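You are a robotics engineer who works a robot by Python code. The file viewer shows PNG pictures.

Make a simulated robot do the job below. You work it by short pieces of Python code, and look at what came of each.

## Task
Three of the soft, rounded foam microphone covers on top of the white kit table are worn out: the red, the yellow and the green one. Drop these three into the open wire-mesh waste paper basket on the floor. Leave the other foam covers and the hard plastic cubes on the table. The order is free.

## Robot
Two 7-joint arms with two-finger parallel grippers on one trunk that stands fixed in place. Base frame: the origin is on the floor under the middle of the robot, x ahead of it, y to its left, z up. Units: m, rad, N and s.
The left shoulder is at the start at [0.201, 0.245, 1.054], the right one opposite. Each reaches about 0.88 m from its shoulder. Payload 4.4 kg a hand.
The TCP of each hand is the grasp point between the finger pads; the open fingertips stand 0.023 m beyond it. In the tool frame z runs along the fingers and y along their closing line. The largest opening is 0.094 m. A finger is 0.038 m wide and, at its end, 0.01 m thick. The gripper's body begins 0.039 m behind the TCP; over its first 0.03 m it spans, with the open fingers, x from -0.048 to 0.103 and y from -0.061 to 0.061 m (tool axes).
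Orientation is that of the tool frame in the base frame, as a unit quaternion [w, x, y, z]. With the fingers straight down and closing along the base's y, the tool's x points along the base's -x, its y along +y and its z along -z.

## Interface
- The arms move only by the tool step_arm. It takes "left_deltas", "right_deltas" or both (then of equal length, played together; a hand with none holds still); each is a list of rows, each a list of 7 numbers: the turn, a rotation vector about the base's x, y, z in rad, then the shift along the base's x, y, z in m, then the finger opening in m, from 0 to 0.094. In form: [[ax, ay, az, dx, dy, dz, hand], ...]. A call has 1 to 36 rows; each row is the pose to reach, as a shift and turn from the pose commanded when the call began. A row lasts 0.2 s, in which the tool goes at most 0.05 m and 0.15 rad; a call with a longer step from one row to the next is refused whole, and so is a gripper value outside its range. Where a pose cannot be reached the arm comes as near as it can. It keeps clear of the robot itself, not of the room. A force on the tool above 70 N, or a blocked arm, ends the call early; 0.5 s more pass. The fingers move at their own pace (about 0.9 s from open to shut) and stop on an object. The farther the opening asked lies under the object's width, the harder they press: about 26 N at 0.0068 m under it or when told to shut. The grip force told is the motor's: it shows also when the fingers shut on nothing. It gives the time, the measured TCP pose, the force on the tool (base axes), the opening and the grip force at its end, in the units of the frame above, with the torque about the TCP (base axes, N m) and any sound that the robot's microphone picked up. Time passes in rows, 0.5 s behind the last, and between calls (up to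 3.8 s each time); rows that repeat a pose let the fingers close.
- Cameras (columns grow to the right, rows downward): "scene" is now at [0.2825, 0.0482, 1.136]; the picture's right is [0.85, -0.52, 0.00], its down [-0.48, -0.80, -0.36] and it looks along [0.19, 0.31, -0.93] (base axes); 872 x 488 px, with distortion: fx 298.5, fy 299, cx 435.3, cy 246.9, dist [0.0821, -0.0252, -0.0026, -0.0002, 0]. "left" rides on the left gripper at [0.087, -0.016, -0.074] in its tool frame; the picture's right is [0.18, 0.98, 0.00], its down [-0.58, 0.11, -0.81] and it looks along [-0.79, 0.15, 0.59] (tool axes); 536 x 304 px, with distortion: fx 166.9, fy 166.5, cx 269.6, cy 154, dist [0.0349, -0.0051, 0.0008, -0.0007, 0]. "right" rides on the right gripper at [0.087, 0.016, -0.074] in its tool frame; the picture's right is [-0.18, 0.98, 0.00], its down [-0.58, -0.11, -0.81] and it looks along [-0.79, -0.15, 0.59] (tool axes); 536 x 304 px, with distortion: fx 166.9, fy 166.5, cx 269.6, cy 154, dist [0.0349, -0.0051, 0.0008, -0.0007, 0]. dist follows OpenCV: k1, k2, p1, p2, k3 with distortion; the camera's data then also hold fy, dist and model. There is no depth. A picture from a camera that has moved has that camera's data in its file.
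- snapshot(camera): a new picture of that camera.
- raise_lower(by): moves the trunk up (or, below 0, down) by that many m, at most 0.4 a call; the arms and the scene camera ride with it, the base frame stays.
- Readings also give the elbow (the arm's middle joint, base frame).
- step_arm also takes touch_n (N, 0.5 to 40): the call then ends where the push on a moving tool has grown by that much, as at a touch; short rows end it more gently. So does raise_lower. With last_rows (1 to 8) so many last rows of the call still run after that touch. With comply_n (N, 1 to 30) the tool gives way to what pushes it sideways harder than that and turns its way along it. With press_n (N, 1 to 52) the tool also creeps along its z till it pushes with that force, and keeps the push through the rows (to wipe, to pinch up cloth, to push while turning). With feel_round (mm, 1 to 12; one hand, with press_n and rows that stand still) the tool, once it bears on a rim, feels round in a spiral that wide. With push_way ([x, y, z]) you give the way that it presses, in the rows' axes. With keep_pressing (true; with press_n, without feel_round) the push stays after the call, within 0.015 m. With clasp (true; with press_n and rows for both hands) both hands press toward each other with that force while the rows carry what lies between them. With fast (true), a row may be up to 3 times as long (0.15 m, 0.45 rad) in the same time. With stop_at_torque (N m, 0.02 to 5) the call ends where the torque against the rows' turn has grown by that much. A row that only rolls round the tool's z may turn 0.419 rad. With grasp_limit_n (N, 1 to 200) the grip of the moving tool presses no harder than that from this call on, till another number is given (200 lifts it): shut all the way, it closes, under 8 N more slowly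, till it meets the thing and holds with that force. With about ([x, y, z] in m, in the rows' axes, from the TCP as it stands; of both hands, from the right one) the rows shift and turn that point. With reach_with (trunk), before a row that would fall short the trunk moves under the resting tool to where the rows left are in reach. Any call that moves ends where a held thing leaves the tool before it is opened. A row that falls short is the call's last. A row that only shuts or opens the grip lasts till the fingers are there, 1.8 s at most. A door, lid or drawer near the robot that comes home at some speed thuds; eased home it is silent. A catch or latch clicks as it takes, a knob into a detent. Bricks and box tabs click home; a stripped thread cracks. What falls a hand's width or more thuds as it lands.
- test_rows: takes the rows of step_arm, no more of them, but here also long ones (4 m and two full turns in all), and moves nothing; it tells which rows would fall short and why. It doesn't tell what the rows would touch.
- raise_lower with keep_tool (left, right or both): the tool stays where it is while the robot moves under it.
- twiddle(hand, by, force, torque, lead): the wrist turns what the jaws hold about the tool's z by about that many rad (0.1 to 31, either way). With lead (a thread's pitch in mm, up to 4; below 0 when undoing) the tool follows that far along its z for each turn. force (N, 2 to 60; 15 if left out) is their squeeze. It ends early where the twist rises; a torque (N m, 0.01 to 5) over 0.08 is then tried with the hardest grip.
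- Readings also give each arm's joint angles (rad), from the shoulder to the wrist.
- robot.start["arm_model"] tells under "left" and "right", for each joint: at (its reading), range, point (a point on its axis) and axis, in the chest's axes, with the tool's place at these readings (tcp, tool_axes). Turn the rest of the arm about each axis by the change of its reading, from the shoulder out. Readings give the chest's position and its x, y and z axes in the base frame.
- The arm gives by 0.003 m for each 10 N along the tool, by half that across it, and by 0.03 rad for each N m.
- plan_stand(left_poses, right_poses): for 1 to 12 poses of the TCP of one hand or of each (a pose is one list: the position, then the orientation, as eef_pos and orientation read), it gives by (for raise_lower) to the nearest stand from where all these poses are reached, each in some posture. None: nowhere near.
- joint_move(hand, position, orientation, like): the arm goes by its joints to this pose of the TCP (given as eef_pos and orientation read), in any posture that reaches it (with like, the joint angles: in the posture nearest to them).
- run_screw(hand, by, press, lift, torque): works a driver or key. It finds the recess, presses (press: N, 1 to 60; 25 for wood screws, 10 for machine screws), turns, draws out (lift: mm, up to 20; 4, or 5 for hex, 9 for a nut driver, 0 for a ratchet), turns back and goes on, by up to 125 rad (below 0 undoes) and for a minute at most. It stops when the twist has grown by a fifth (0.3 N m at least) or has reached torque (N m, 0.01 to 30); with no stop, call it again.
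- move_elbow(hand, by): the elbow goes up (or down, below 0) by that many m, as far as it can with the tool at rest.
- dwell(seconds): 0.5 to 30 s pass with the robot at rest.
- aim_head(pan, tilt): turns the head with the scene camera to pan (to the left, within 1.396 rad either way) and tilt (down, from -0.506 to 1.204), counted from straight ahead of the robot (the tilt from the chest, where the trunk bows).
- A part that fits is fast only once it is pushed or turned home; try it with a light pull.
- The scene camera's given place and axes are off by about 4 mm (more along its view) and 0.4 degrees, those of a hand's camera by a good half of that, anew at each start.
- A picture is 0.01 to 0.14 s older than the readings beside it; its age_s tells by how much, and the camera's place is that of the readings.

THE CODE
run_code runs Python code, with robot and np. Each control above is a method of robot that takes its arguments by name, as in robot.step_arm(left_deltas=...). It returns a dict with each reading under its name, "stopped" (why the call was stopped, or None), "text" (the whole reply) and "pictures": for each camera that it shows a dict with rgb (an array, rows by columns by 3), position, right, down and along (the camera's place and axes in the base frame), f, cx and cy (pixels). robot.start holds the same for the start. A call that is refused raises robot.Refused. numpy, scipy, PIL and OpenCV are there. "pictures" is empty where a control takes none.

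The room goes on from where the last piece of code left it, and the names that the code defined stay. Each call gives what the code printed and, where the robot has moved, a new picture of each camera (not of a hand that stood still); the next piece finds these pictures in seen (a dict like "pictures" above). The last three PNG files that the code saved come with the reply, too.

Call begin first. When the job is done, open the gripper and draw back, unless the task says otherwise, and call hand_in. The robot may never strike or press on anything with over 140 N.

Request:
begin()

```text
The code runs in /workdir/runs/start0.
t: 0.0
left_eef_pos: [0.3624, 0.3763, 0.5875]
left_orientation: [0.0, -0.001, 1.0, 0.001]
left_wrist_force: [0.0, -1.1, -0.1]
left_wrist_torque: [-0.01, -0.04, -0.01]
left_gripper_width: 0.094
left_grasp_force: 0.0
left_joint angles: [-0.052, 0.773, -0.003, 2.246, 0.581, -1.412, 0.447]
left_elbow: [0.0508, 0.5073, 0.8288]
right_eef_pos: [0.6396, 0.021, 0.6906]
right_orientation: [0.0, 0.0, 1.0, 0.0]
right_wrist_force: [-0.1, 0.1, 0.1]
right_wrist_torque: [0.0, -0.01, 0.0]
right_gripper_width: 0.0939
right_grasp_force: 0.1
right_joint angles: [1.473, 0.548, -1.018, 1.691, 0.944, -1.676, 1.311]
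right_elbow: [0.5262, -0.3042, 0.8365]
trunk travel left (down, up): [-0.075, 0.313]
chest position: [0.1858, 0.0009, 1.067]
chest axes: [[0.8014, 0.0003, -0.5981], [-0.0004, 1.0, 0.0], [0.5981, 0.0002, 0.8014]]
head pan, tilt: [1.023, 1.201]
at 0 s; pictures: scene, right, left
```

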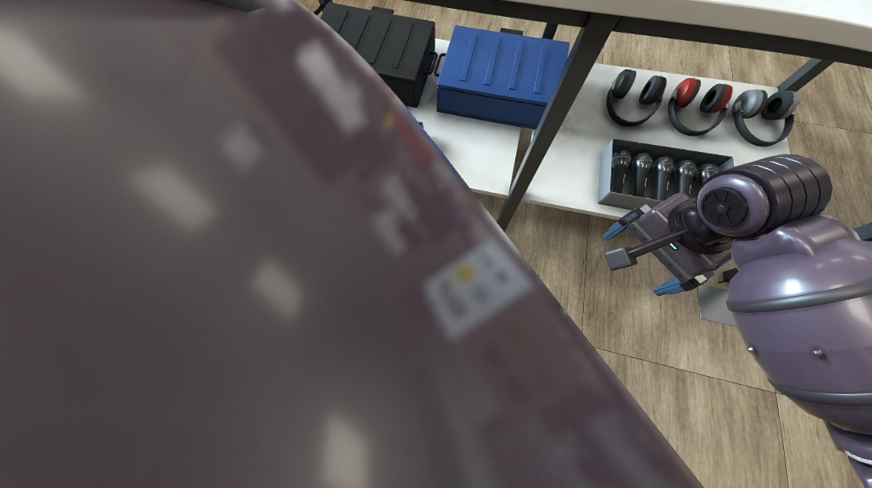

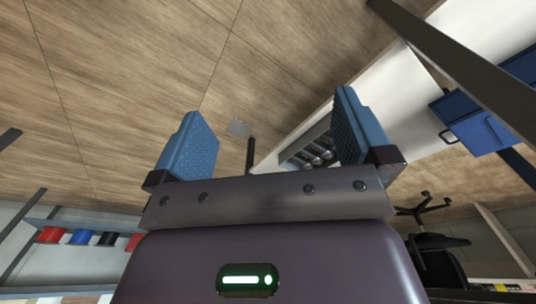

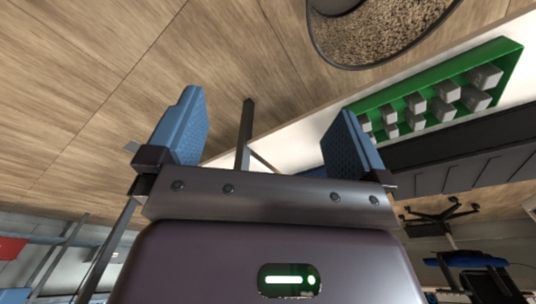

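```python
from PIL import Image
import cv2
print(robot.start.keys())
for k,v in robot.start.items():
    if k not in('pictures','text'): print(k,v)
for c,p in robot.start['pictures'].items():
    print(c,{k:v for k,v in p.items() if k!='rgb'})
r=robot.aim_head(pan=0.5,tilt=0.3)
print(r['text'])
print(r['pictures'].keys())
```

```text
dict_keys(['stopped', 'text', 't', 'left_eef_pos', 'left_orientation', 'left_wrist_force', 'left_wrist_torque', 'left_gripper_width', 'left_grasp_force', 'left_joint angles', 'left_elbow', 'right_eef_pos', 'right_orientation', 'right_wrist_force', 'right_wrist_torque', 'right_gripper_width', 'right_grasp_force', 'right_joint angles', 'right_elbow', 'trunk travel left (down, up)', 'chest position', 'chest axes', 'head pan, tilt', 'pictures', 'arm_model'])
stopped None
t 0.0
left_eef_pos [0.3624, 0.3763, 0.5875]
left_orientation [0.0, -0.001, 1.0, 0.001]
left_wrist_force [0.0, -1.1, -0.1]
left_wrist_torque [-0.01, -0.04, -0.01]
left_gripper_width 0.094
left_grasp_force 0.0
left_joint angles [-0.052, 0.773, -0.003, 2.246, 0.581, -1.412, 0.447]
left_elbow [0.0508, 0.5073, 0.8288]
right_eef_pos [0.6396, 0.021, 0.6906]
right_orientation [0.0, 0.0, 1.0, 0.0]
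right_wrist_force [-0.1, 0.1, 0.1]
right_wrist_torque [0.0, -0.01, 0.0]
right_gripper_width 0.0939
right_grasp_force 0.1
right_joint angles [1.473, 0.548, -1.018, 1.691, 0.944, -1.676, 1.311]
right_elbow [0.5262, -0.3042, 0.8365]
trunk travel left (down, up) [-0.075, 0.313]
chest position [0.1858, 0.0009, 1.067]
chest axes [[0.8014, 0.0003, -0.5981], [-0.0004, 1.0, 0.0], [0.5981, 0.0002, 0.8014]]
head pan, tilt [1.023, 1.201]
arm_model {'left': {'at': [-0.05288, 0.77318, -0.00401, 2.24641, 0.58154, -1.41162, 0.4475], 'range': [[-1.15192, 2.96706], [-0.40143, 2.56563], [-2.56563, 2.56563], [0.03491, 2.51327], [-2.86234, 2.86234], [-2.00713, 2.00713], [-3.00197, 3.00197]], 'point': [[0.02, 0.1708, 0.0], [0.0188, 0.2448, 0.0], [0.0136, 0.3232, -0.0802], [0.0329, 0.5065, -0.2691], [0.1409, 0.4769, -0.243], [0.3309, 0.3766, -0.1478], [0.3638, 0.3766, -0.1919]], 'axis': [[0.0, -0.9553, -0.2955], [0.9986, 0.0156, -0.0505], [0.047, -0.6981, 0.7145], [-0.028, -0.7159, -0.6977], [-0.8085, 0.4266, -0.4053], [-0.3463, -0.9018, -0.2584], [-0.5979, 0.0, 0.8015]], 'slides': [False, False, False, False, False, False, False], 'tcp': [0.4278, 0.3766, -0.2777], 'tool_axes': [[-0.8015, -0.0006, -0.5979], [-0.0005, 1.0, -0.0003], [0.5979, 0.0, -0.8015]]}, 'right': {'at': [1.47271, 0.54734, -1.01753, 1.69053, 0.94352, -1.67604, 1.31092], 'range': [[-1.15192, 2.96706], [-0.40143, 2.56563], [-2.56563, 2.56563], [0.03491, 2.51327], [-2.86234, 2.86234], [-2.00713, 2.00713], [-3.00197, 3.00197]], 'point': [[0.02, -0.1708, 0.0], [0.0417, -0.239, 0.0188], [0.1501, -0.2684, 0.0168], [0.4112, -0.3074, 0.0194], [0.4582, -0.2058, 0.0459], [0.4915, 0.0201, 0.1016], [0.5244, 0.0201, 0.0575]], 'axis': [[0.0, -0.9553, 0.2955], [-0.098, -0.2941, -0.9507], [0.9649, -0.262, -0.0184], [-0.0447, -0.2328, 0.9715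], [0.1416, 0.9612, 0.2368], [0.7745, -0.2566, 0.5782], [0.5983, 0.0, -0.8013]], 'slides': [False, False, False, False, False, False, False], 'tcp': [0.5884, 0.0201, -0.0282], 'tool_axes': [[-0.8013, -0.0004, -0.5983], [-0.0003, 1.0, -0.0003], [0.5983, 0.0, -0.8013]]}}
scene {'position': array([0.2825, 0.0482, 1.136 ]), 'right': array([ 0.8541, -0.5201,  0.    ]), 'down': array([-0.4847, -0.7961, -0.3624]), 'along': array([ 0.1885,  0.3095, -0.932 ]), 'f': 298.5, 'cx': 435.3, 'cy': 246.9, 'fy': 299.0, 'dist': array([ 0.0821, -0.0252, -0.0026, -0.0002,  0.    ]), 'model': 'radial', 'age_s': 0.054}
right {'position': array([0.553 , 0.0357, 0.7643]), 'right': array([1.829e-01, 9.831e-01, 9.000e-04]), 'down': array([ 0.5814, -0.109 ,  0.8063]), 'along': array([ 0.7928, -0.147 , -0.5915]), 'f': 166.9, 'cx': 269.6, 'cy': 154.0, 'fy': 166.5, 'dist': array([ 0.0349, -0.0051,  0.0008, -0.0007,  0.    ]), 'model': 'radial', 'age_s': 0.024}
left {'position': array([0.2745, 0.3608, 0.6609]), 'right': array([-1.849e-01,  9.827e-01,  2.000e-04]), 'down': array([0.5814, 0.1093, 0.8063]), 'along': array([ 0.7924,  0.1492, -0.5915]), 'f': 166.9, 'cx': 269.6, 'cy': 154.0, 'fy': 166.5, 'dist': array([ 0.0349, -0.0051,  0.0008, -0.0007,  0.    ]), 'model': 'radial', 'age_s': 0.032}
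t: 1.6
left_eef_pos: [0.3623, 0.3763, 0.5875]
left_orientation: [0.0, -0.001, 1.0, 0.001]
left_wrist_force: [1.0, -0.6, -1.1]
left_wrist_torque: [0.01, 0.02, 0.0]
left_gripper_width: 0.094
left_grasp_force: 0.1
left_joint angles: [-0.054, 0.773, -0.003, 2.246, 0.581, -1.412, 0.447]
left_elbow: [0.0508, 0.5073, 0.8288]
right_eef_pos: [0.6396, 0.0207, 0.6906]
right_orientation: [0.0, 0.0, 1.0, 0.0]
right_wrist_force: [-0.5, 0.5, 0.7]
right_wrist_torque: [0.0, 0.03, 0.01]
right_gripper_width: 0.0939
right_grasp_force: 0.0
right_joint angles: [1.473, 0.548, -1.018, 1.691, 0.944, -1.676, 1.311]
right_elbow: [0.5262, -0.3042, 0.8365]
trunk travel left (down, up): [-0.075, 0.313]
chest position: [0.1858, 0.0008, 1.067]
chest axes: [[0.8014, 0.0, -0.5981], [0.0, 1.0, 0.0], [0.5981, 0.0, 0.8014]]
head pan, tilt: [0.499, 0.302]
dict_keys([])
at 2 s; pictures: scene
```

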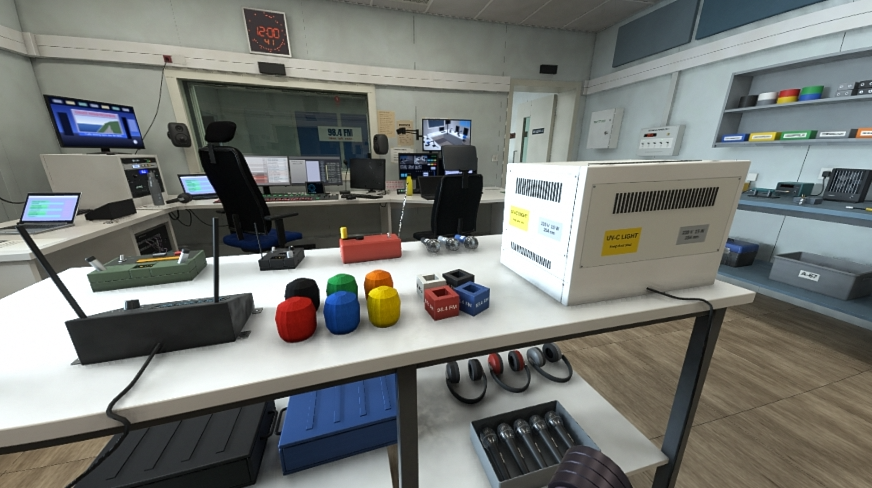

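```python
def save(p,name,scale=1,crop=None):
    im=Image.fromarray(p['rgb'])
    if crop: im=im.crop(crop)
    if scale!=1: im=im.resize((int(im.width*scale),int(im.height*scale)),Image.LANCZOS)
    im.save(name)
def cam(p): return {k:v for k,v in p.items() if k!='rgb'}
P={}
P['a']=seen['scene']; print(cam(P['a']))
def look(pan,tilt,name):
    robot.aim_head(pan=pan,tilt=tilt)
    r=robot.snapshot(camera='scene')
    P[name]=r['pictures']['scene']; save(P[name],name+'.png'); print(name,cam(P[name]))
look(-0.9,0.4,'b')
look(0,0.9,'c')
look(1.3,0.3,'d')
robot.aim_head(pan=-1.2,tilt=1.0)
```

```text
{'position': array([0.3362, 0.0452, 1.2087]), 'right': array([ 0.4785, -0.8781,  0.    ]), 'down': array([-0.2606, -0.142 , -0.9549]), 'along': array([ 0.8385,  0.457 , -0.2968]), 'f': 298.5, 'cx': 435.3, 'cy': 246.9, 'fy': 299.0, 'dist': array([ 0.0821, -0.0252, -0.0026, -0.0002,  0.    ]), 'model': 'radial', 'age_s': 0.048}
b {'position': array([ 0.3115, -0.0735,  1.1995]), 'right': array([-0.7835, -0.6214,  0.    ]), 'down': array([-0.2419,  0.305 , -0.9211]), 'along': array([ 0.5723, -0.7217, -0.3893]), 'f': 298.5, 'cx': 435.3, 'cy': 246.9, 'fy': 299.0, 'dist': array([ 0.0821, -0.0252, -0.0026, -0.0002,  0.    ]), 'model': 'radial', 'age_s': 0.038}
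c {'position': array([ 3.2960e-01, -2.0000e-04,  1.1561e+00]), 'right': array([-0.0027, -1.    ,  0.    ]), 'down': array([-0.7827,  0.0021, -0.6224]), 'along': array([ 0.6224, -0.0016, -0.7827]), 'f': 298.5, 'cx': 435.3, 'cy': 246.9, 'fy': 299.0, 'dist': array([ 0.0821, -0.0252, -0.0026, -0.0002,  0.    ]), 'model': 'radial', 'age_s': 0.032}
d {'position': array([0.2784, 0.0911, 1.2089]), 'right': array([ 0.9638, -0.2668,  0.    ]), 'down': array([-0.0787, -0.2843, -0.9555]), 'along': array([ 0.2549,  0.9209, -0.295 ]), 'f': 298.5, 'cx': 435.3, 'cy': 246.9, 'fy': 299.0, 'dist': array([ 0.0821, -0.0252, -0.0026, -0.0002,  0.    ]), 'model': 'radial', 'age_s': 0.029}
at 10 s; pictures: scene, b.png, c.png, d.png
```

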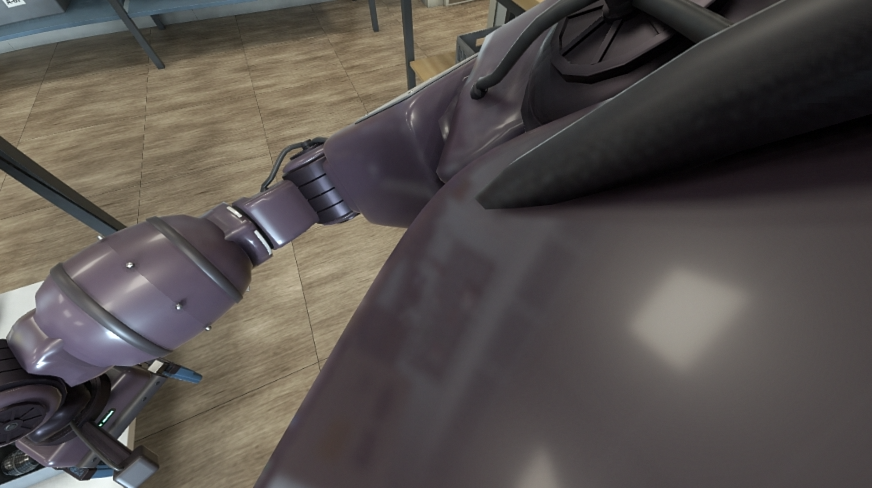

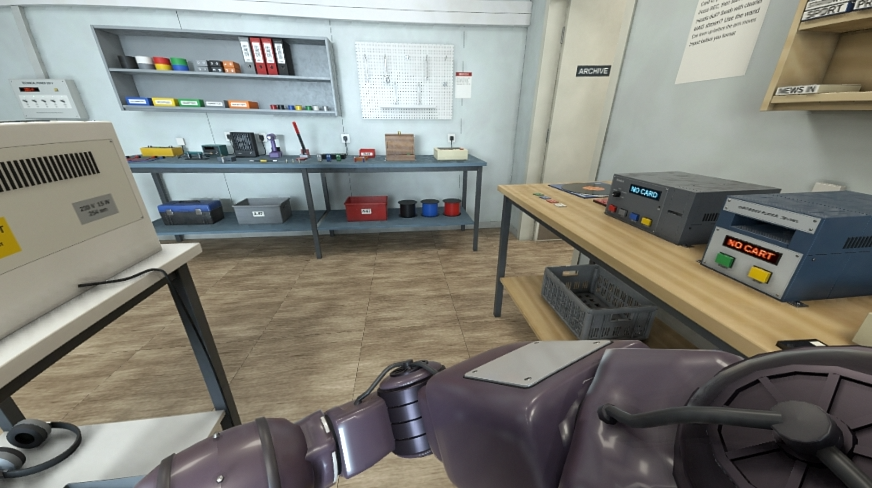

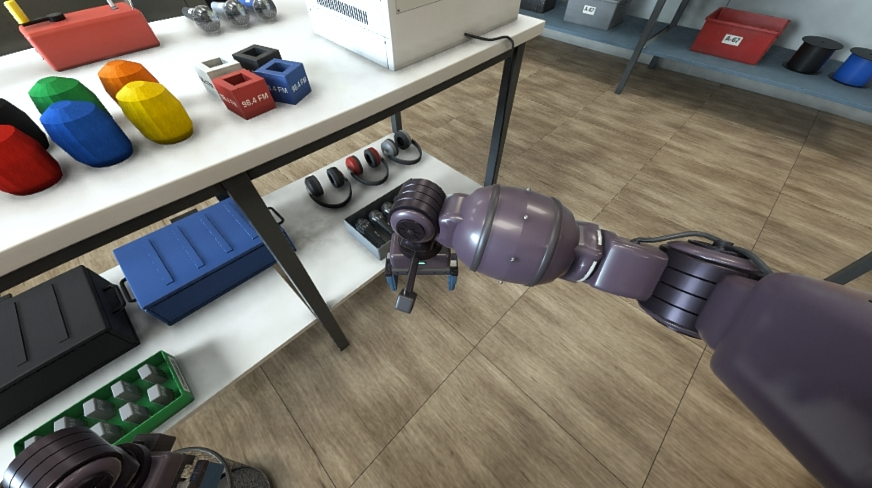

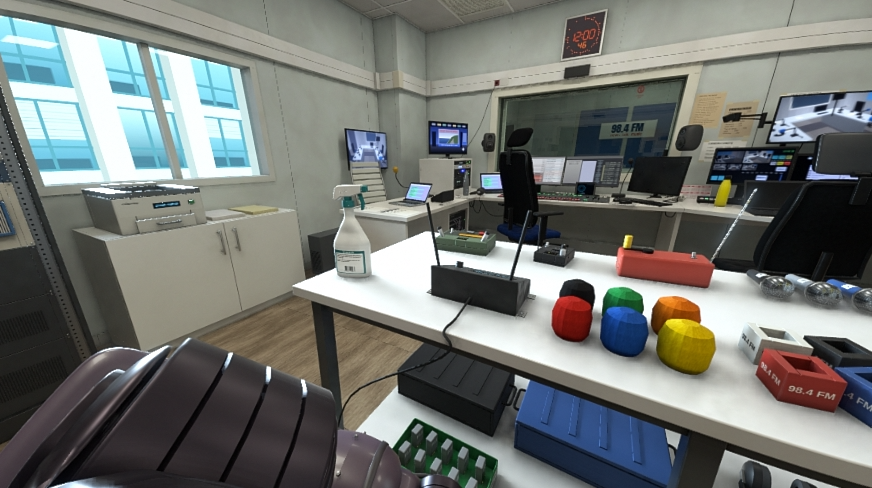

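```python
def K(p): return np.array([[p['f'],0,p['cx']],[0,p['fy'],p['cy']],[0,0,1.]])
def Rm(p): return np.array([p['right'],p['down'],p['along']],float)
def ray(p,u,v):
    xy=cv2.undistortPointsIter(np.array([[[u,v]]],float),K(p),np.array(p['dist'],float),None,None,(3,100,1e-9))[0,0]
    d=Rm(p).T@np.array([xy[0],xy[1],1.]); return d/np.linalg.norm(d)
def onz(p,u,v,z):
    d=ray(p,u,v); o=np.array(p['position']); return o+d*(z-o[2])/d[2]
def proj(p,X):
    X=np.atleast_2d(np.array(X,float)); c=(X-p['position'])@Rm(p).T
    return cv2.projectPoints(c,np.zeros(3),np.zeros(3),K(p),np.array(p['dist'],float))[0][:,0]
def tri(obs):
    A=np.zeros((3,3));b=np.zeros(3)
    for p,u,v in obs:
        d=ray(p,u,v);M=np.eye(3)-np.outer(d,d);A+=M;b+=M@p['position']
    X=np.linalg.solve(A,b)
    return X,[np.round(proj(p,X)[0]-[u,v],1) for p,u,v in obs]
np.set_printoptions(precision=4,suppress=True)
look(0.8,0.55,'e')
look(0.7,1.05,'f')
look(1.35,0.85,'g')
```

```text
e {'position': array([0.3166, 0.065 , 1.1854]), 'right': array([ 0.7158, -0.6983,  0.    ]), 'down': array([-0.3659, -0.375 , -0.8518]), 'along': array([ 0.5948,  0.6097, -0.5239]), 'f': 298.5, 'cx': 435.3, 'cy': 246.9, 'fy': 299.0, 'dist': array([ 0.0821, -0.0252, -0.0026, -0.0002,  0.    ]), 'model': 'radial', 'age_s': 0.045}
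f {'position': array([0.3045, 0.0431, 1.1452]), 'right': array([ 0.6432, -0.7657,  0.    ]), 'down': array([-0.6645, -0.5582, -0.4969]), 'along': array([ 0.3804,  0.3196, -0.8678]), 'f': 298.5, 'cx': 435.3, 'cy': 246.9, 'fy': 299.0, 'dist': array([ 0.0821, -0.0252, -0.0026, -0.0002,  0.    ]), 'model': 'radial', 'age_s': 0.037}
g {'position': array([0.2705, 0.0771, 1.16  ]), 'right': array([ 0.9757, -0.2192,  0.    ]), 'down': array([-0.1646, -0.7325, -0.6606]), 'along': array([ 0.1448,  0.6445, -0.7507]), 'f': 298.5, 'cx': 435.3, 'cy': 246.9, 'fy': 299.0, 'dist': array([ 0.0821, -0.0252, -0.0026, -0.0002,  0.    ]), 'model': 'radial', 'age_s': 0.029}
at 15 s; pictures: scene, e.png, f.png, g.png
```

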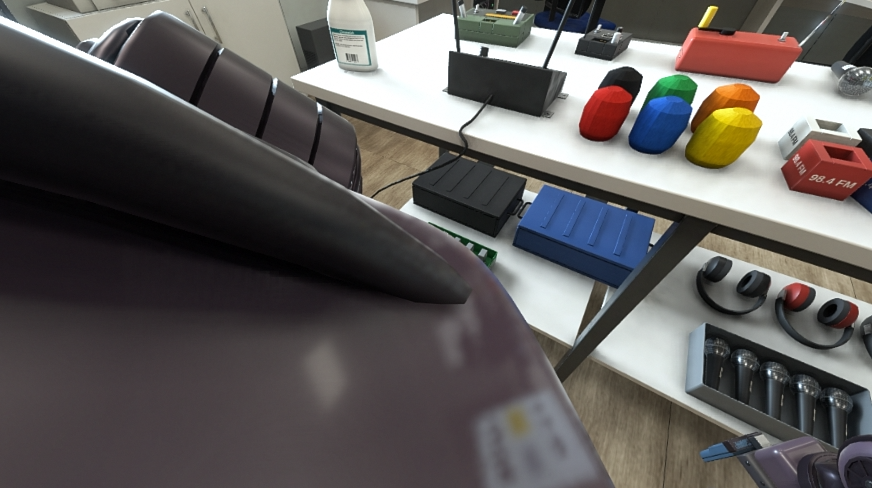

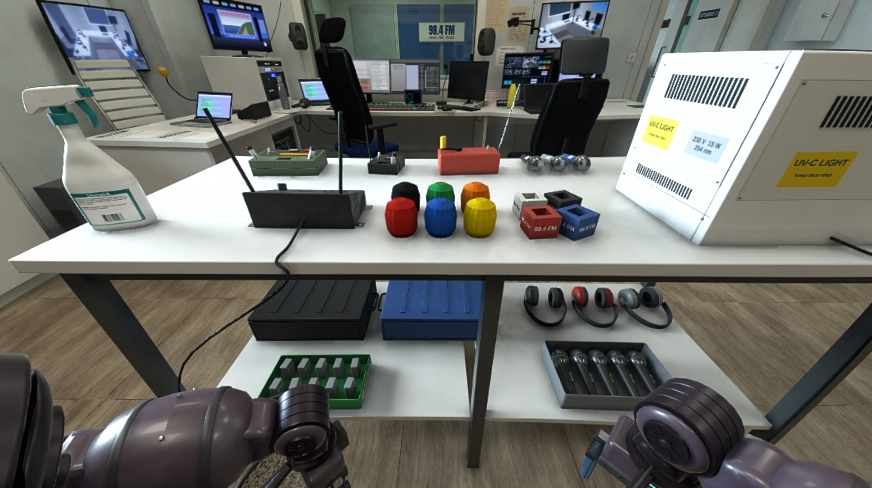

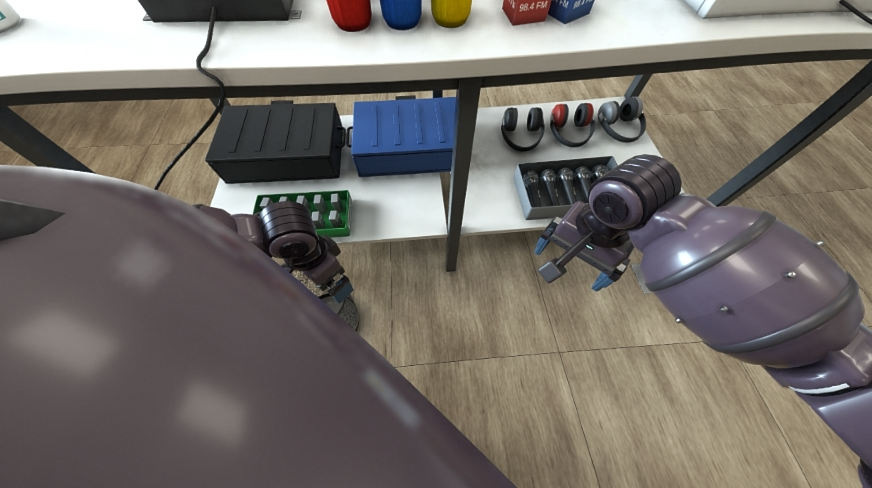

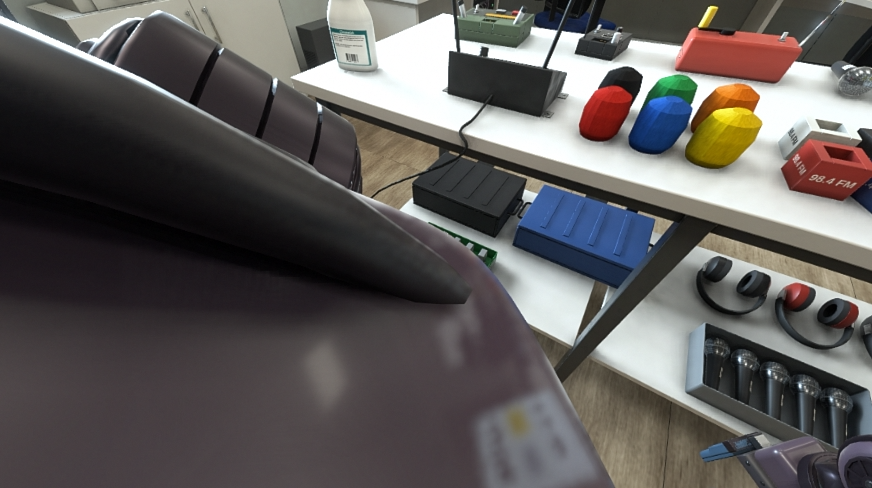

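```python
print('leg',onz(P['e'],474,467,0),onz(P['f'],451,270,0),onz(P['c'],343,349,0))
print('LF corner',tri([(P['e'],10,260),(P['d'],293,285),(P['g'],291,77)]))
print('RF corner',tri([(P['a'],756,291),(P['b'],201,245),(P['c'],545,22)]))
save(P['e'],'e1.png',4,(370,160,620,280))
save(P['c'],'c1.png',3,(0,30,330,210))
save(P['g'],'g1.png',3,(560,50,872,220))
```

```text
leg [0.7598 0.331  0.    ] [0.7631 0.3416 0.    ] [0.7481 0.3538 0.    ]
LF corner (array([0.1235, 0.846 , 0.8981]), [array([ 0. , -0.5]), array([-0.2,  0.2]), array([0.1, 0.1])])
RF corner (array([ 1.2502, -0.2775,  0.8952]), [array([-1.3,  2.6]), array([-0.9, -2. ]), array([ 0.6, -0.3])])
at 15 s; pictures: e1.png, c1.png, g1.png
```

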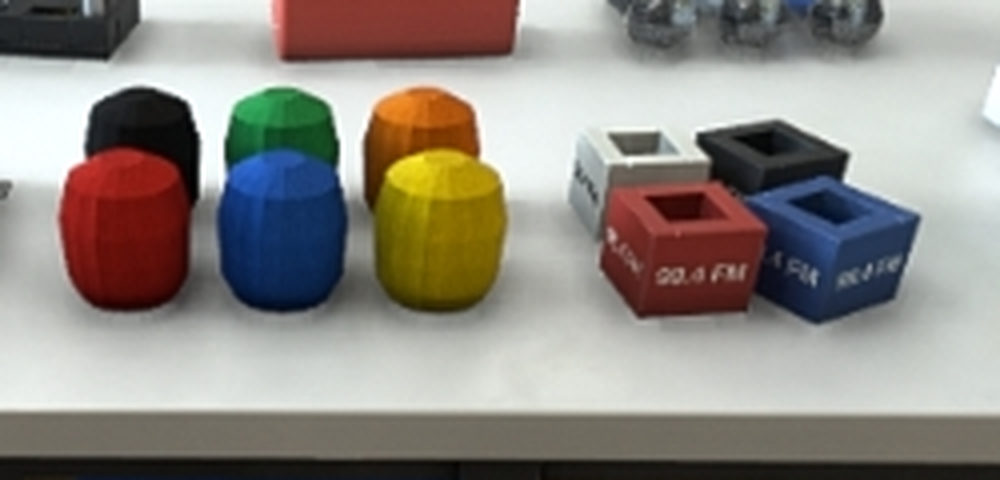

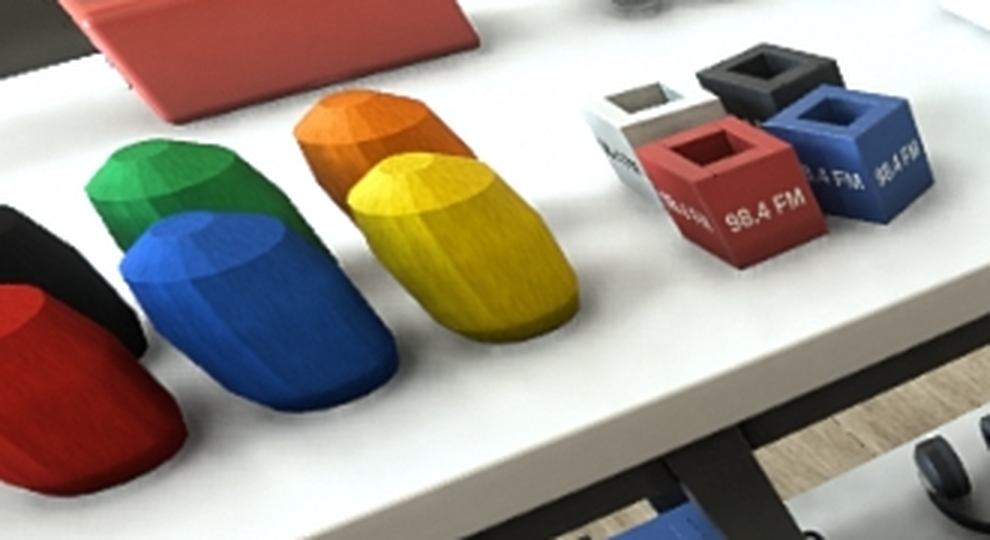

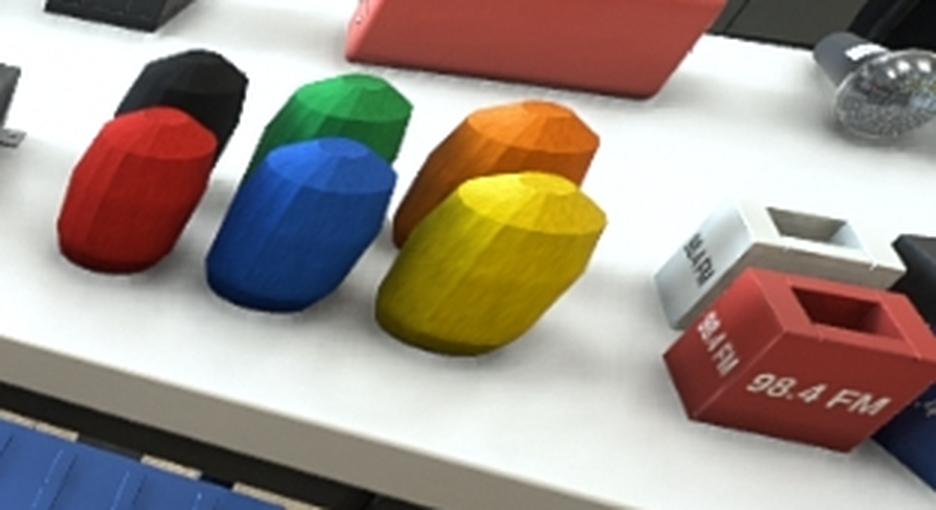

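```python
P['l0']=robot.snapshot(camera='left')['pictures']['left']
robot.aim_head(pan=0.8,tilt=0.8)
r=robot.raise_lower(by=0.3)
print(r['text'])
```

```text
t: 20.3
left_eef_pos: [0.3632, 0.3763, 0.8864]
left_orientation: [0.003, 0.0, 1.0, 0.0]
left_wrist_force: [-0.2, 0.3, -0.7]
left_wrist_torque: [0.04, -0.03, -0.02]
left_gripper_width: 0.094
left_grasp_force: 0.1
left_joint angles: [-0.112, 0.777, -0.307, 1.922, 0.682, -1.515, 0.428]
left_elbow: [0.0393, 0.5011, 1.0896]
right_eef_pos: [0.6394, 0.02, 0.9903]
right_orientation: [0.0, -0.001, 1.0, 0.0]
right_wrist_force: [0.2, -0.3, 0.1]
right_wrist_torque: [-0.05, 0.01, -0.01]
right_gripper_width: 0.0939
right_grasp_force: 0.1
right_joint angles: [0.988, 0.131, -0.826, 0.965, 0.81, -1.569, 0.808]
right_elbow: [0.3855, -0.2146, 1.1735]
trunk travel left (down, up): [-0.375, 0.013]
chest position: [0.0299, 0.0009, 1.3652]
chest axes: [[1.0, 0.0, 0.0001], [0.0, 1.0, 0.0], [-0.0001, 0.0, 1.0]]
head pan, tilt: [0.801, 0.799]
at 20 s; pictures: scene, right, left
```

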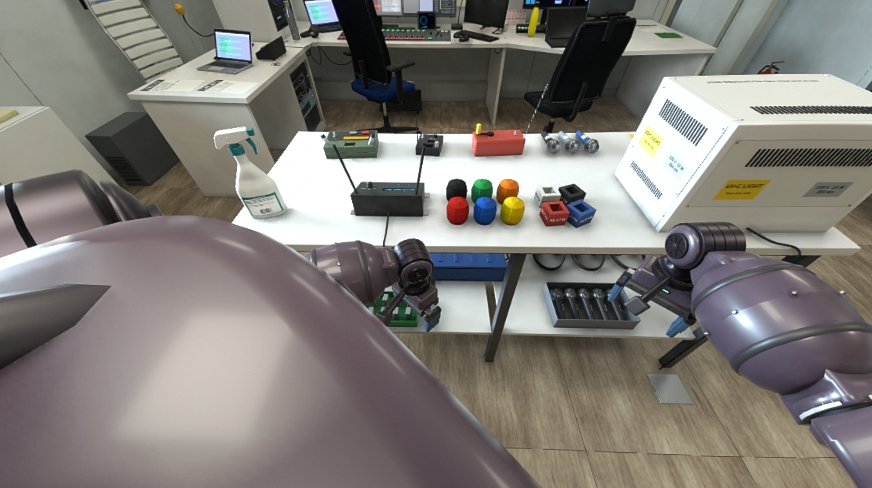

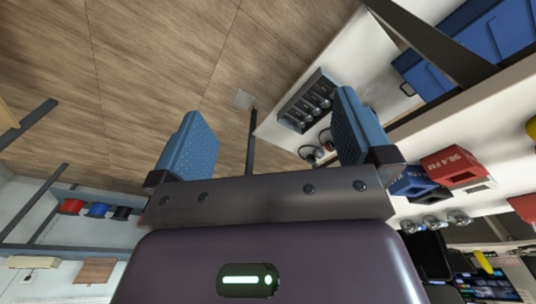

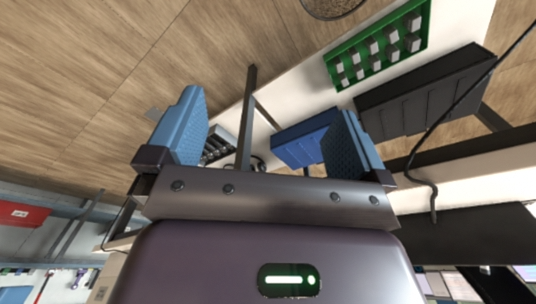

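```python
P['h']=seen['scene'];P['l1']=seen['left'];P['r1']=seen['right']
print(cam(P['h']))
save(P['h'],'h1.png',6,(430,165,610,240))
save(P['l0'],'l0.png',2)
```

```text
{'position': array([0.1132, 0.0586, 1.4952]), 'right': array([ 0.7185, -0.6955,  0.    ]), 'down': array([-0.4986, -0.5152, -0.6971]), 'along': array([ 0.4849,  0.5009, -0.7169]), 'f': 298.5, 'cx': 435.3, 'cy': 246.9, 'fy': 299.0, 'dist': array([ 0.0821, -0.0252, -0.0026, -0.0002,  0.    ]), 'model': 'radial', 'age_s': 0.056}
at 20 s; pictures: h1.png, l0.png
```

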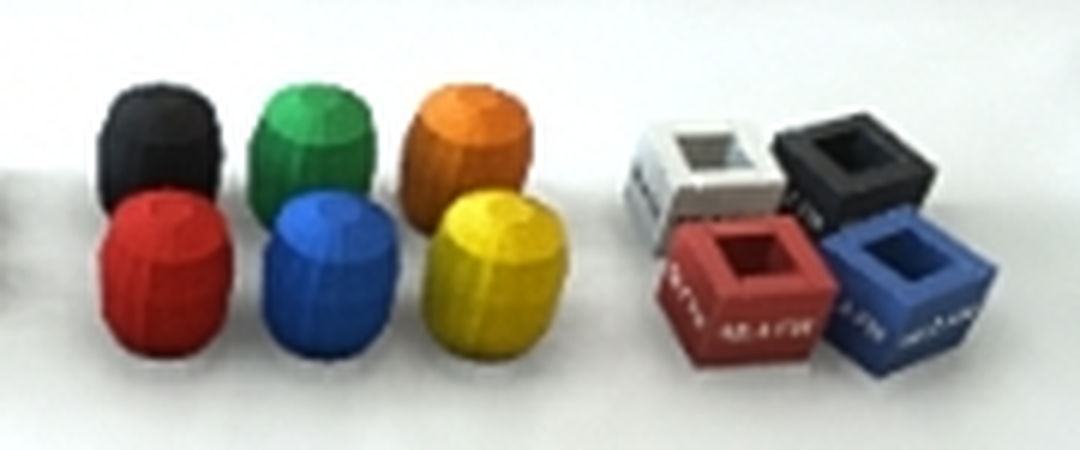

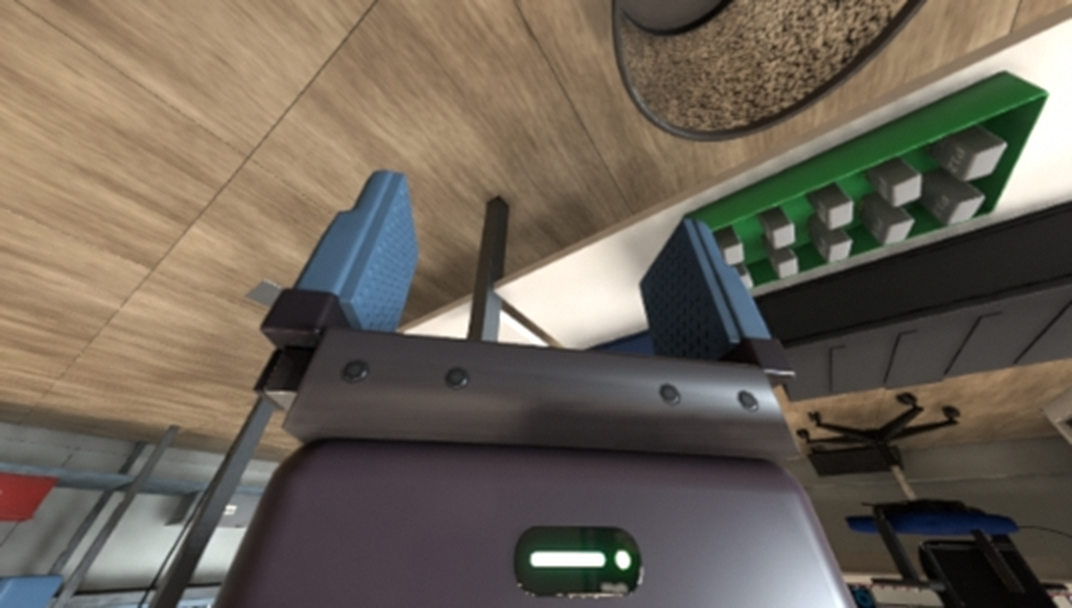

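```python
def cp(p,x0,y0,s): return lambda X,Y:(p,x0+(X+.5)/s-.5,y0+(Y+.5)/s-.5)
h=cp(P['h'],430,165,6);e=cp(P['e'],370,160,4);c=cp(P['c'],0,30,3);g=cp(P['g'],560,50,3)
O={'red':[h(168,208),e(123,156),g(167,116)],'blue':[h(335,209),e(283,157),c(180,223),g(338,147)],'yellow':[h(505,208),e(443,156),c(403,162),g(540,182)],
'black':[h(162,100),e(142,92),g(200,55)],'green':[h(318,100),e(282,92),c(140,146),g(362,79)],'orange':[h(475,99),e(422,92),c(345,96),g(540,107)]}
n=np.array([1,1,0])/2**.5;t=np.array([1,-1,0])/2**.5
T={}
for k,o in O.items():
    X,res=tri(o);T[k]=X;print(k,X,'n,t',round(X@n,4),round(X@t,4),res)
# widths
for nm,a,b in (('blue',e(218,228),e(348,228)),('yellow',e(375,228),e(508,228))):
    print(nm,np.linalg.norm(onz(*a,0.945)-onz(*b,0.945)),(onz(*a,0.945)+onz(*b,0.945))/2)
print('cube corner',tri([h(680,222),e(608,186),c(640,150),g(742,268)]))
print('cube bottom',tri([h(697,368),e(637,317),c(740,269),g(690,418)]))
rim0=[(613,10),(617,50),(635,100),(670,130),(710,138),(760,126),(820,90),(880,42),(915,5)]
for z in (0.25,0.3,0.35):
    pts=np.array([onz(P['l0'],u/2,v/2,z) for u,v in rim0])
    A=np.c_[2*pts[:,:2],np.ones(len(pts))];s=np.linalg.lstsq(A,(pts[:,:2]**2).sum(1),rcond=None)[0]
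    R=np.sqrt(s[2]+s[0]**2+s[1]**2);print(z,s[:2],R)
    a=np.linspace(0,6.28,200);uv=proj(P['l1'],np.c_[s[0]+R*np.cos(a),s[1]+R*np.sin(a),z+0*a]);print(uv[uv[:,1].argmax()])
save(P['l1'],'l1.png',2)
```

```text
red [0.68   0.5421 0.9414] n,t 0.8642 0.0975 [array([ 1. , -0.2]), array([ 0.4, -1. ]), array([-3.2,  1.2])]
blue [0.7287 0.4754 0.948 ] n,t 0.8514 0.1791 [array([0.7, 0.6]), array([-1. , -1.6]), array([4.8, 0. ]), array([-3. , -0.4])]
yellow [0.7868 0.4163 0.9489] n,t 0.8507 0.262 [array([0.4, 0.8]), array([-0.8, -1.5]), array([ 3.8, -0.3]), array([-3.3, -0.5])]
black [0.7465 0.6092 0.9429] n,t 0.9586 0.097 [array([ 0.8, -0.2]), array([-0.2, -0.9]), array([-2. ,  1.5])]
green [0.7954 0.5419 0.9495] n,t 0.9457 0.1792 [array([0.7, 0.4]), array([-0.7, -1.6]), array([3.9, 0.6]), array([-2.9,  0. ])]
orange [0.8544 0.4846 0.9491] n,t 0.9468 0.2615 [array([0.4, 0.5]), array([-0.4, -1.5]), array([2.8, 0.4]), array([-2.8,  0.1])]
blue 0.059683476067471104 [0.6702 0.4141 0.945 ]
yellow 0.06066928376347565 [0.7219 0.3632 0.945 ]
cube corner (array([0.8768, 0.3678, 0.9186]), [array([-0.2,  0.7]), array([ 0.5, -1.1]), array([ 1.7, -0.6]), array([-3.3, -0.4])])
cube bottom (array([0.8306, 0.3164, 0.8777]), [array([-0.2,  1.1]), array([-0.3, -1.9]), array([ 2.6, -0.9]), array([-3.7, -0.7])])
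0.25 [0.3057 0.5751] 0.13742496577694094
[329.4385  21.9505]
0.3 [0.3019 0.549 ] 0.12070253139181773
[327.0857  17.7495]
0.35 [0.2981 0.5229] 0.10398009700669757
[324.247   12.6715]
at 20 s; pictures: l1.png
```

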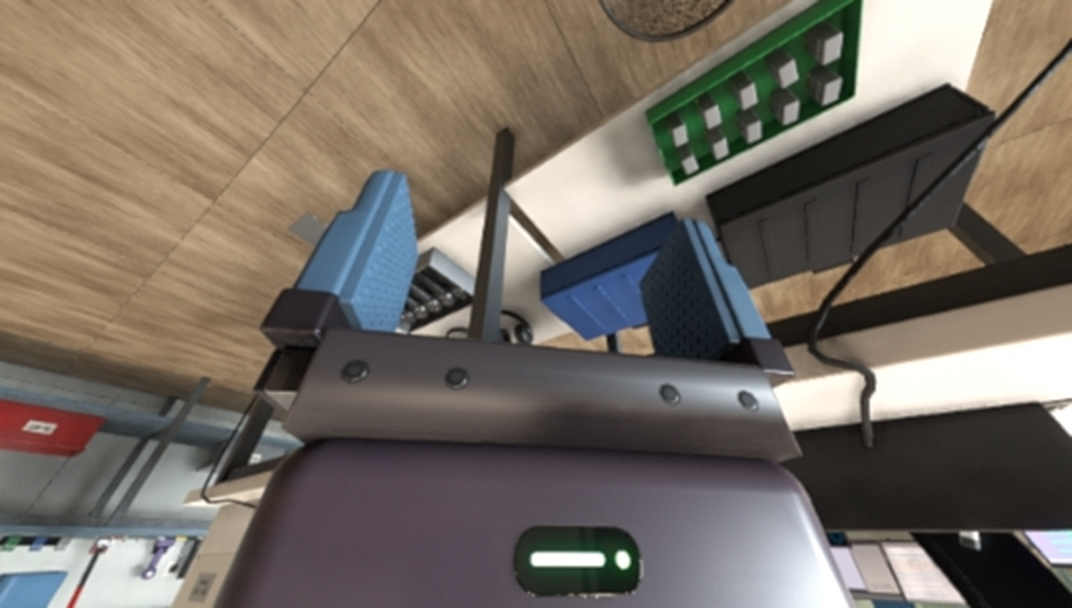

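```python
from scipy.optimize import least_squares
from scipy.spatial.transform import Rotation as Rot
look(0.3,0.6,'i'); look(1.2,0.5,'j'); look(0.7,0.5,'k')
sift=cv2.SIFT_create(4000,contrastThreshold=0.02)
F={}
def feat(k):
    if k not in F:
        g_=cv2.cvtColor(P[k]['rgb'],cv2.COLOR_RGB2GRAY); g_=cv2.resize(g_,None,fx=2,fy=2,interpolation=cv2.INTER_CUBIC)
        kp,d=sift.detectAndCompute(g_,None); F[k]=((np.array([q.pt for q in kp])-0.25+.5)/2-.5,d)
    return F[k]
def und(p,uv):
    xy=cv2.undistortPointsIter(np.array(uv,float).reshape(-1,1,2),K(p),np.array(p['dist'],float),None,None,(3,100,1e-9))[:,0]
    d=np.c_[xy,np.ones(len(xy))];return d/np.linalg.norm(d,axis=1)[:,None]
names='a b c d e f g h i j k'.split()
M=[]
for i,a in enumerate(names):
    for b in names[i+1:]:
        (pa,da),(pb,db)=feat(a),feat(b)
        m=[x for x,y in cv2.BFMatcher().knnMatch(da,db,k=2) if x.distance<0.65*y.distance]
        if len(m)<8: continue
        M.append((a,b,und(P[a],pa[[x.queryIdx for x in m]]),und(P[b],pb[[x.trainIdx for x in m]])))
def corr(p,x):
    R=Rm(p).T; U,_,Vt=np.linalg.svd(R); R=U@Vt
    R2=R@Rot.from_rotvec(x[:3]).as_matrix(); q=dict(p); q['position']=p['position']+R@x[3:6]; q['right'],q['down'],q['along']=R2.T; return q
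def epi(x):
    out=[]
    for a,b,ua,ub in M:
        A,B=corr(P[a],x),corr(P[b],x); da=ua@Rm(A);db=ub@Rm(B);bl=B['position']-A['position'];bl/=np.linalg.norm(bl)
        na=np.cross(bl,da);nb=np.cross(bl,db)
        out.append((na*db).sum(1)/np.sqrt((na**2).sum(1)+(nb**2).sum(1))*300)
    return np.concatenate(out)
e0=epi(np.zeros(6));print(len(e0),np.median(abs(e0)))
s=least_squares(lambda x:np.r_[epi(x),x[:3]/0.007*.3,x[3:]/0.004*.3],np.zeros(6),loss='cauchy',f_scale=0.5,x_scale=0.005)
XS=s.x;print(XS,np.median(abs(epi(XS))))
def fix(o): return [(corr(p,XS),u,v) for p,u,v in o]
for k,o in O.items():
    X,res=tri(fix(o));T[k]=X;print(k,X,'n,t',round(X@n,4),round(X@t,4),res)
print('cube bottom',tri(fix([h(697,368),e(637,317),c(740,269),g(690,418)])))
print('LF corner',tri(fix([(P['e'],10,260),(P['d'],293,285),(P['g'],291,77)])))
print('RF corner',tri(fix([(P['a'],756,291),(P['b'],201,245),(P['c'],545,22),(P['h'],860,248)])))
```

```text
i {'position': array([0.1419, 0.0263, 1.5122]), 'right': array([ 0.2944, -0.9557,  0.    ]), 'down': array([-0.5412, -0.1667, -0.8242]), 'along': array([ 0.7877,  0.2426, -0.5663]), 'f': 298.5, 'cx': 435.3, 'cy': 246.9, 'fy': 299.0, 'dist': array([ 0.0821, -0.0252, -0.0026, -0.0002,  0.    ]), 'model': 'radial', 'age_s': 0.048}
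j {'position': array([0.0899, 0.0858, 1.5215]), 'right': array([ 0.932 , -0.3624,  0.    ]), 'down': array([-0.1736, -0.4466, -0.8778]), 'along': array([ 0.3181,  0.8181, -0.4791]), 'f': 298.5, 'cx': 435.3, 'cy': 246.9, 'fy': 299.0, 'dist': array([ 0.0821, -0.0252, -0.0026, -0.0002,  0.    ]), 'model': 'radial', 'age_s': 0.042}
k {'position': array([0.127 , 0.0593, 1.5215]), 'right': array([ 0.6444, -0.7647,  0.    ]), 'down': array([-0.3664, -0.3087, -0.8778]), 'along': array([ 0.6712,  0.5657, -0.4791]), 'f': 298.5, 'cx': 435.3, 'cy': 246.9, 'fy': 299.0, 'dist': array([ 0.0821, -0.0252, -0.0026, -0.0002,  0.    ]), 'model': 'radial', 'age_s': 0.034}
5735 0.3267034341010873
[ 0.003   0.0017  0.0023 -0.0001 -0.001   0.0124] 0.20203164272896298
red [0.6871 0.5496 0.9359] n,t 0.8745 0.0972 [array([ 0.4, -0.2]), array([-0.2,  0.1]), array([-0.4,  0.1])]
blue [0.7466 0.4901 0.9358] n,t 0.8745 0.1814 [array([ 0.3, -0.2]), array([-0.5,  0.1]), array([-0.1,  0.5]), array([0.5, 0.1])]
yellow [0.807  0.4303 0.9361] n,t 0.8749 0.2664 [array([ 0.1, -0.1]), array([-0.2,  0.2]), array([-0.3,  0.2]), array([ 0.5, -0. ])]
black [0.7535 0.6163 0.9378] n,t 0.9685 0.097 [array([ 0.2, -0.2]), array([-0.8,  0.1]), array([0.6, 0.5])]
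green [0.8136 0.5566 0.9382] n,t 0.9689 0.1818 [array([ 0.4, -0.3]), array([-0.2, -0. ]), array([-0.8,  0.9]), array([0.4, 0.3])]
orange [0.8745 0.4986 0.9373] n,t 0.9709 0.2658 [array([ 0.1, -0.3]), array([0.1, 0. ]), array([-1.2,  0.7]), array([0.8, 0.4])]
cube bottom (array([0.8568, 0.3304, 0.8597]), [array([-0.2,  0.1]), array([ 0.3, -0.2]), array([-0. , -0.1]), array([-0.2,  0.2])])
LF corner (array([0.107 , 0.9648, 0.8548]), [array([-0.1, -0.6]), array([-0.1,  0.2]), array([0. , 0.2])])
RF corner (array([ 1.3892, -0.3184,  0.8515]), [array([-1. ,  1.8]), array([-0.8, -1.8]), array([0.1, 0.1]), array([0.4, 0.3])])
at 25 s; pictures: scene, i.png, j.png, k.png
```

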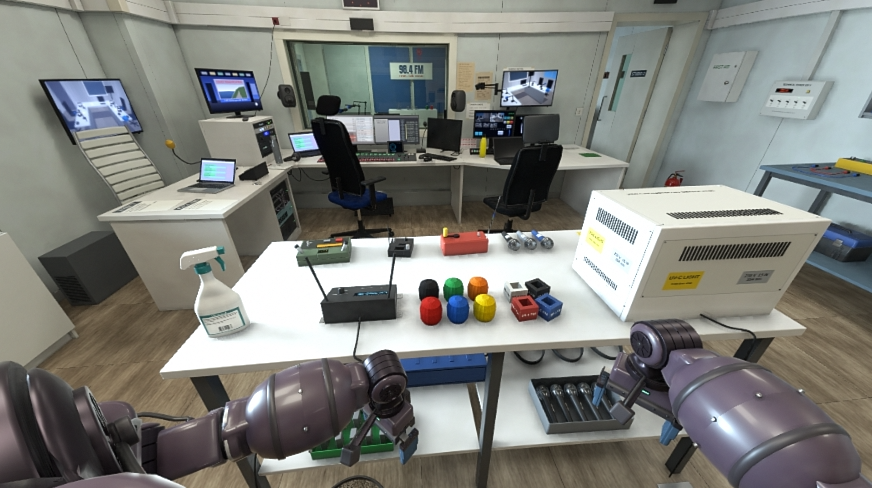

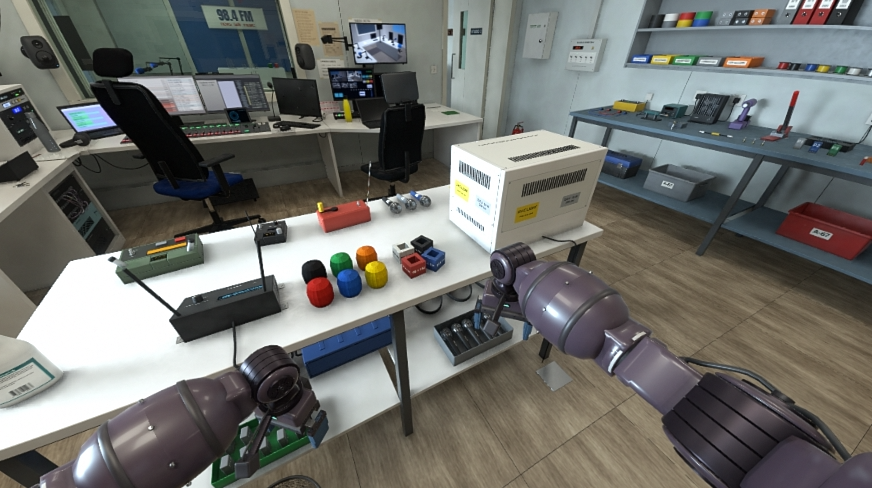

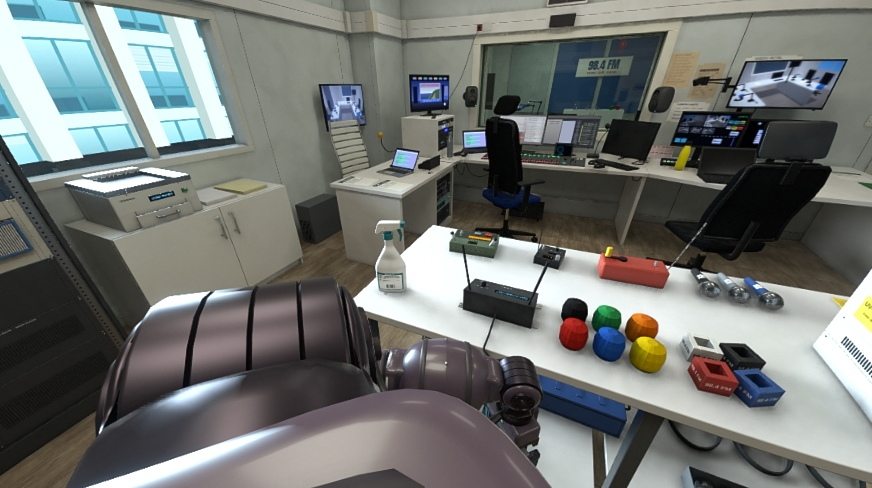

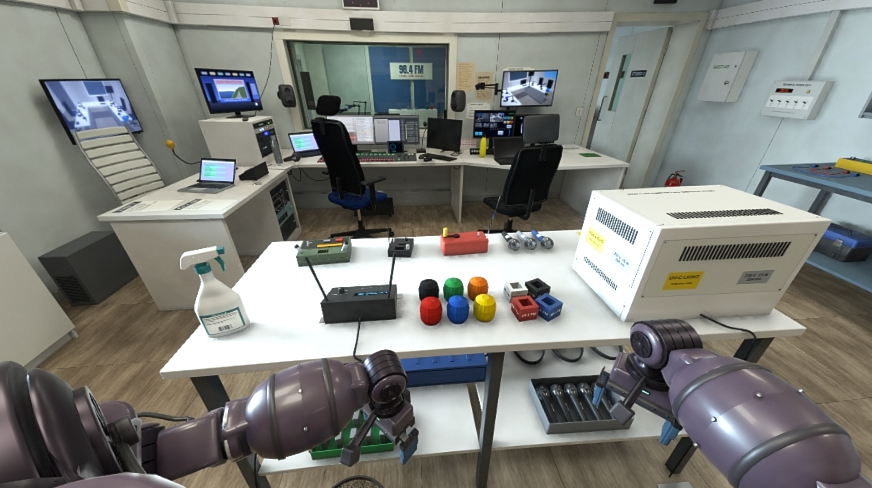

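```python
def nt(X): X=np.array(X);return np.array([X@n,X@t,X[2]])
def W(a,b,z): return a*n+b*t+np.array([0,0,z])
C={k:corr(P[k],XS) for k in names}
for nm,a,b in (('blue',e(218,228),e(348,228)),('yellow',e(375,228),e(508,228))):
    a,b=fix([a,b]);d=np.arccos(ray(*a)@ray(*b));D=np.linalg.norm(T[nm]-[0,0,0.035]-a[0]['position']);print(nm,'width',2*D*np.sin(d/2))
for nm,o in {'antR top':[(C['e'],339,111),(C['a'],216,218),(C['d'],529,209),(C['i'],259,223)],'antR base':[(C['e'],341,191),(C['a'],217,299),(C['d'],512,277),(C['k'],390,290)],
 'antL top':[(C['e'],204,108),(C['a'],20,226),(C['d'],428,203),(C['i'],111,258)],'spray':[(C['e'],24,92),(C['d'],334,187),(C['k'],181,255)],'UV':[(C['e'],700,245),(C['a'],564,306),(C['k'],625,322)]}.items():
    X,res=tri(o);print(nm,X,nt(X),res)
def quat(R):
    q=Rot.from_matrix(R).as_quat();return [q[3],q[0],q[1],q[2]]
def Rq(q): return Rot.from_quat([q[1],q[2],q[3],q[0]]).as_matrix()
R0=np.diag([-1.,1,-1])
def Ryaw(a): return Rot.from_rotvec([0,0,a]).as_matrix()@R0
for yaw in (-45,135):
    R=Ryaw(np.radians(yaw))
    poses=[list(T[k]*[1,1,0]+[0,0,z])+quat(R) for k in('red','yellow','green') for z in(0.91,1.03)]
    print(yaw,robot.plan_stand(left_poses=poses)['text'])
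    print(yaw,robot.plan_stand(left_poses=poses+[[0.3,0.56,0.6]+quat(R)])['text'])
```

```text
blue width 0.0708094658057449
yellow width 0.0712166006813722
antR top [0.6593 0.6781 1.0952] [ 0.9456 -0.0133  1.0952] [array([ 4.3, -1.8]), array([ 5.4, -4.5]), array([ 2. , -1.4]), array([-7.1,  7.9])]
antR base [0.6232 0.6721 0.9393] [ 0.9159 -0.0346  0.9393] [array([ 1.4, -1.5]), array([ 3. , -1.9]), array([-0. , -0.6]), array([-2.2,  2.6])]
antL top [0.4721 0.8726 1.0893] [ 0.9508 -0.2832  1.0893] [array([3. , 0.4]), array([ 4.6, -2. ]), array([-1.5, -1.4]), array([-1.6,  3.4])]
spray [0.2427 1.0009 1.1202] [ 0.8793 -0.5362  1.1202] [array([-0.6, -0.5]), array([ 1.2, -0.2]), array([-1.2,  0.9])]
UV [1.0581 0.0859 0.863 ] [0.8089 0.6875 0.863 ] [array([-1.7, -0.1]), array([ 2.5, -0.3]), array([-1.2, -0. ])]
-45 by: None
-45 by: None
135 by: None
135 by: None
at 25 s; pictures: scene
```

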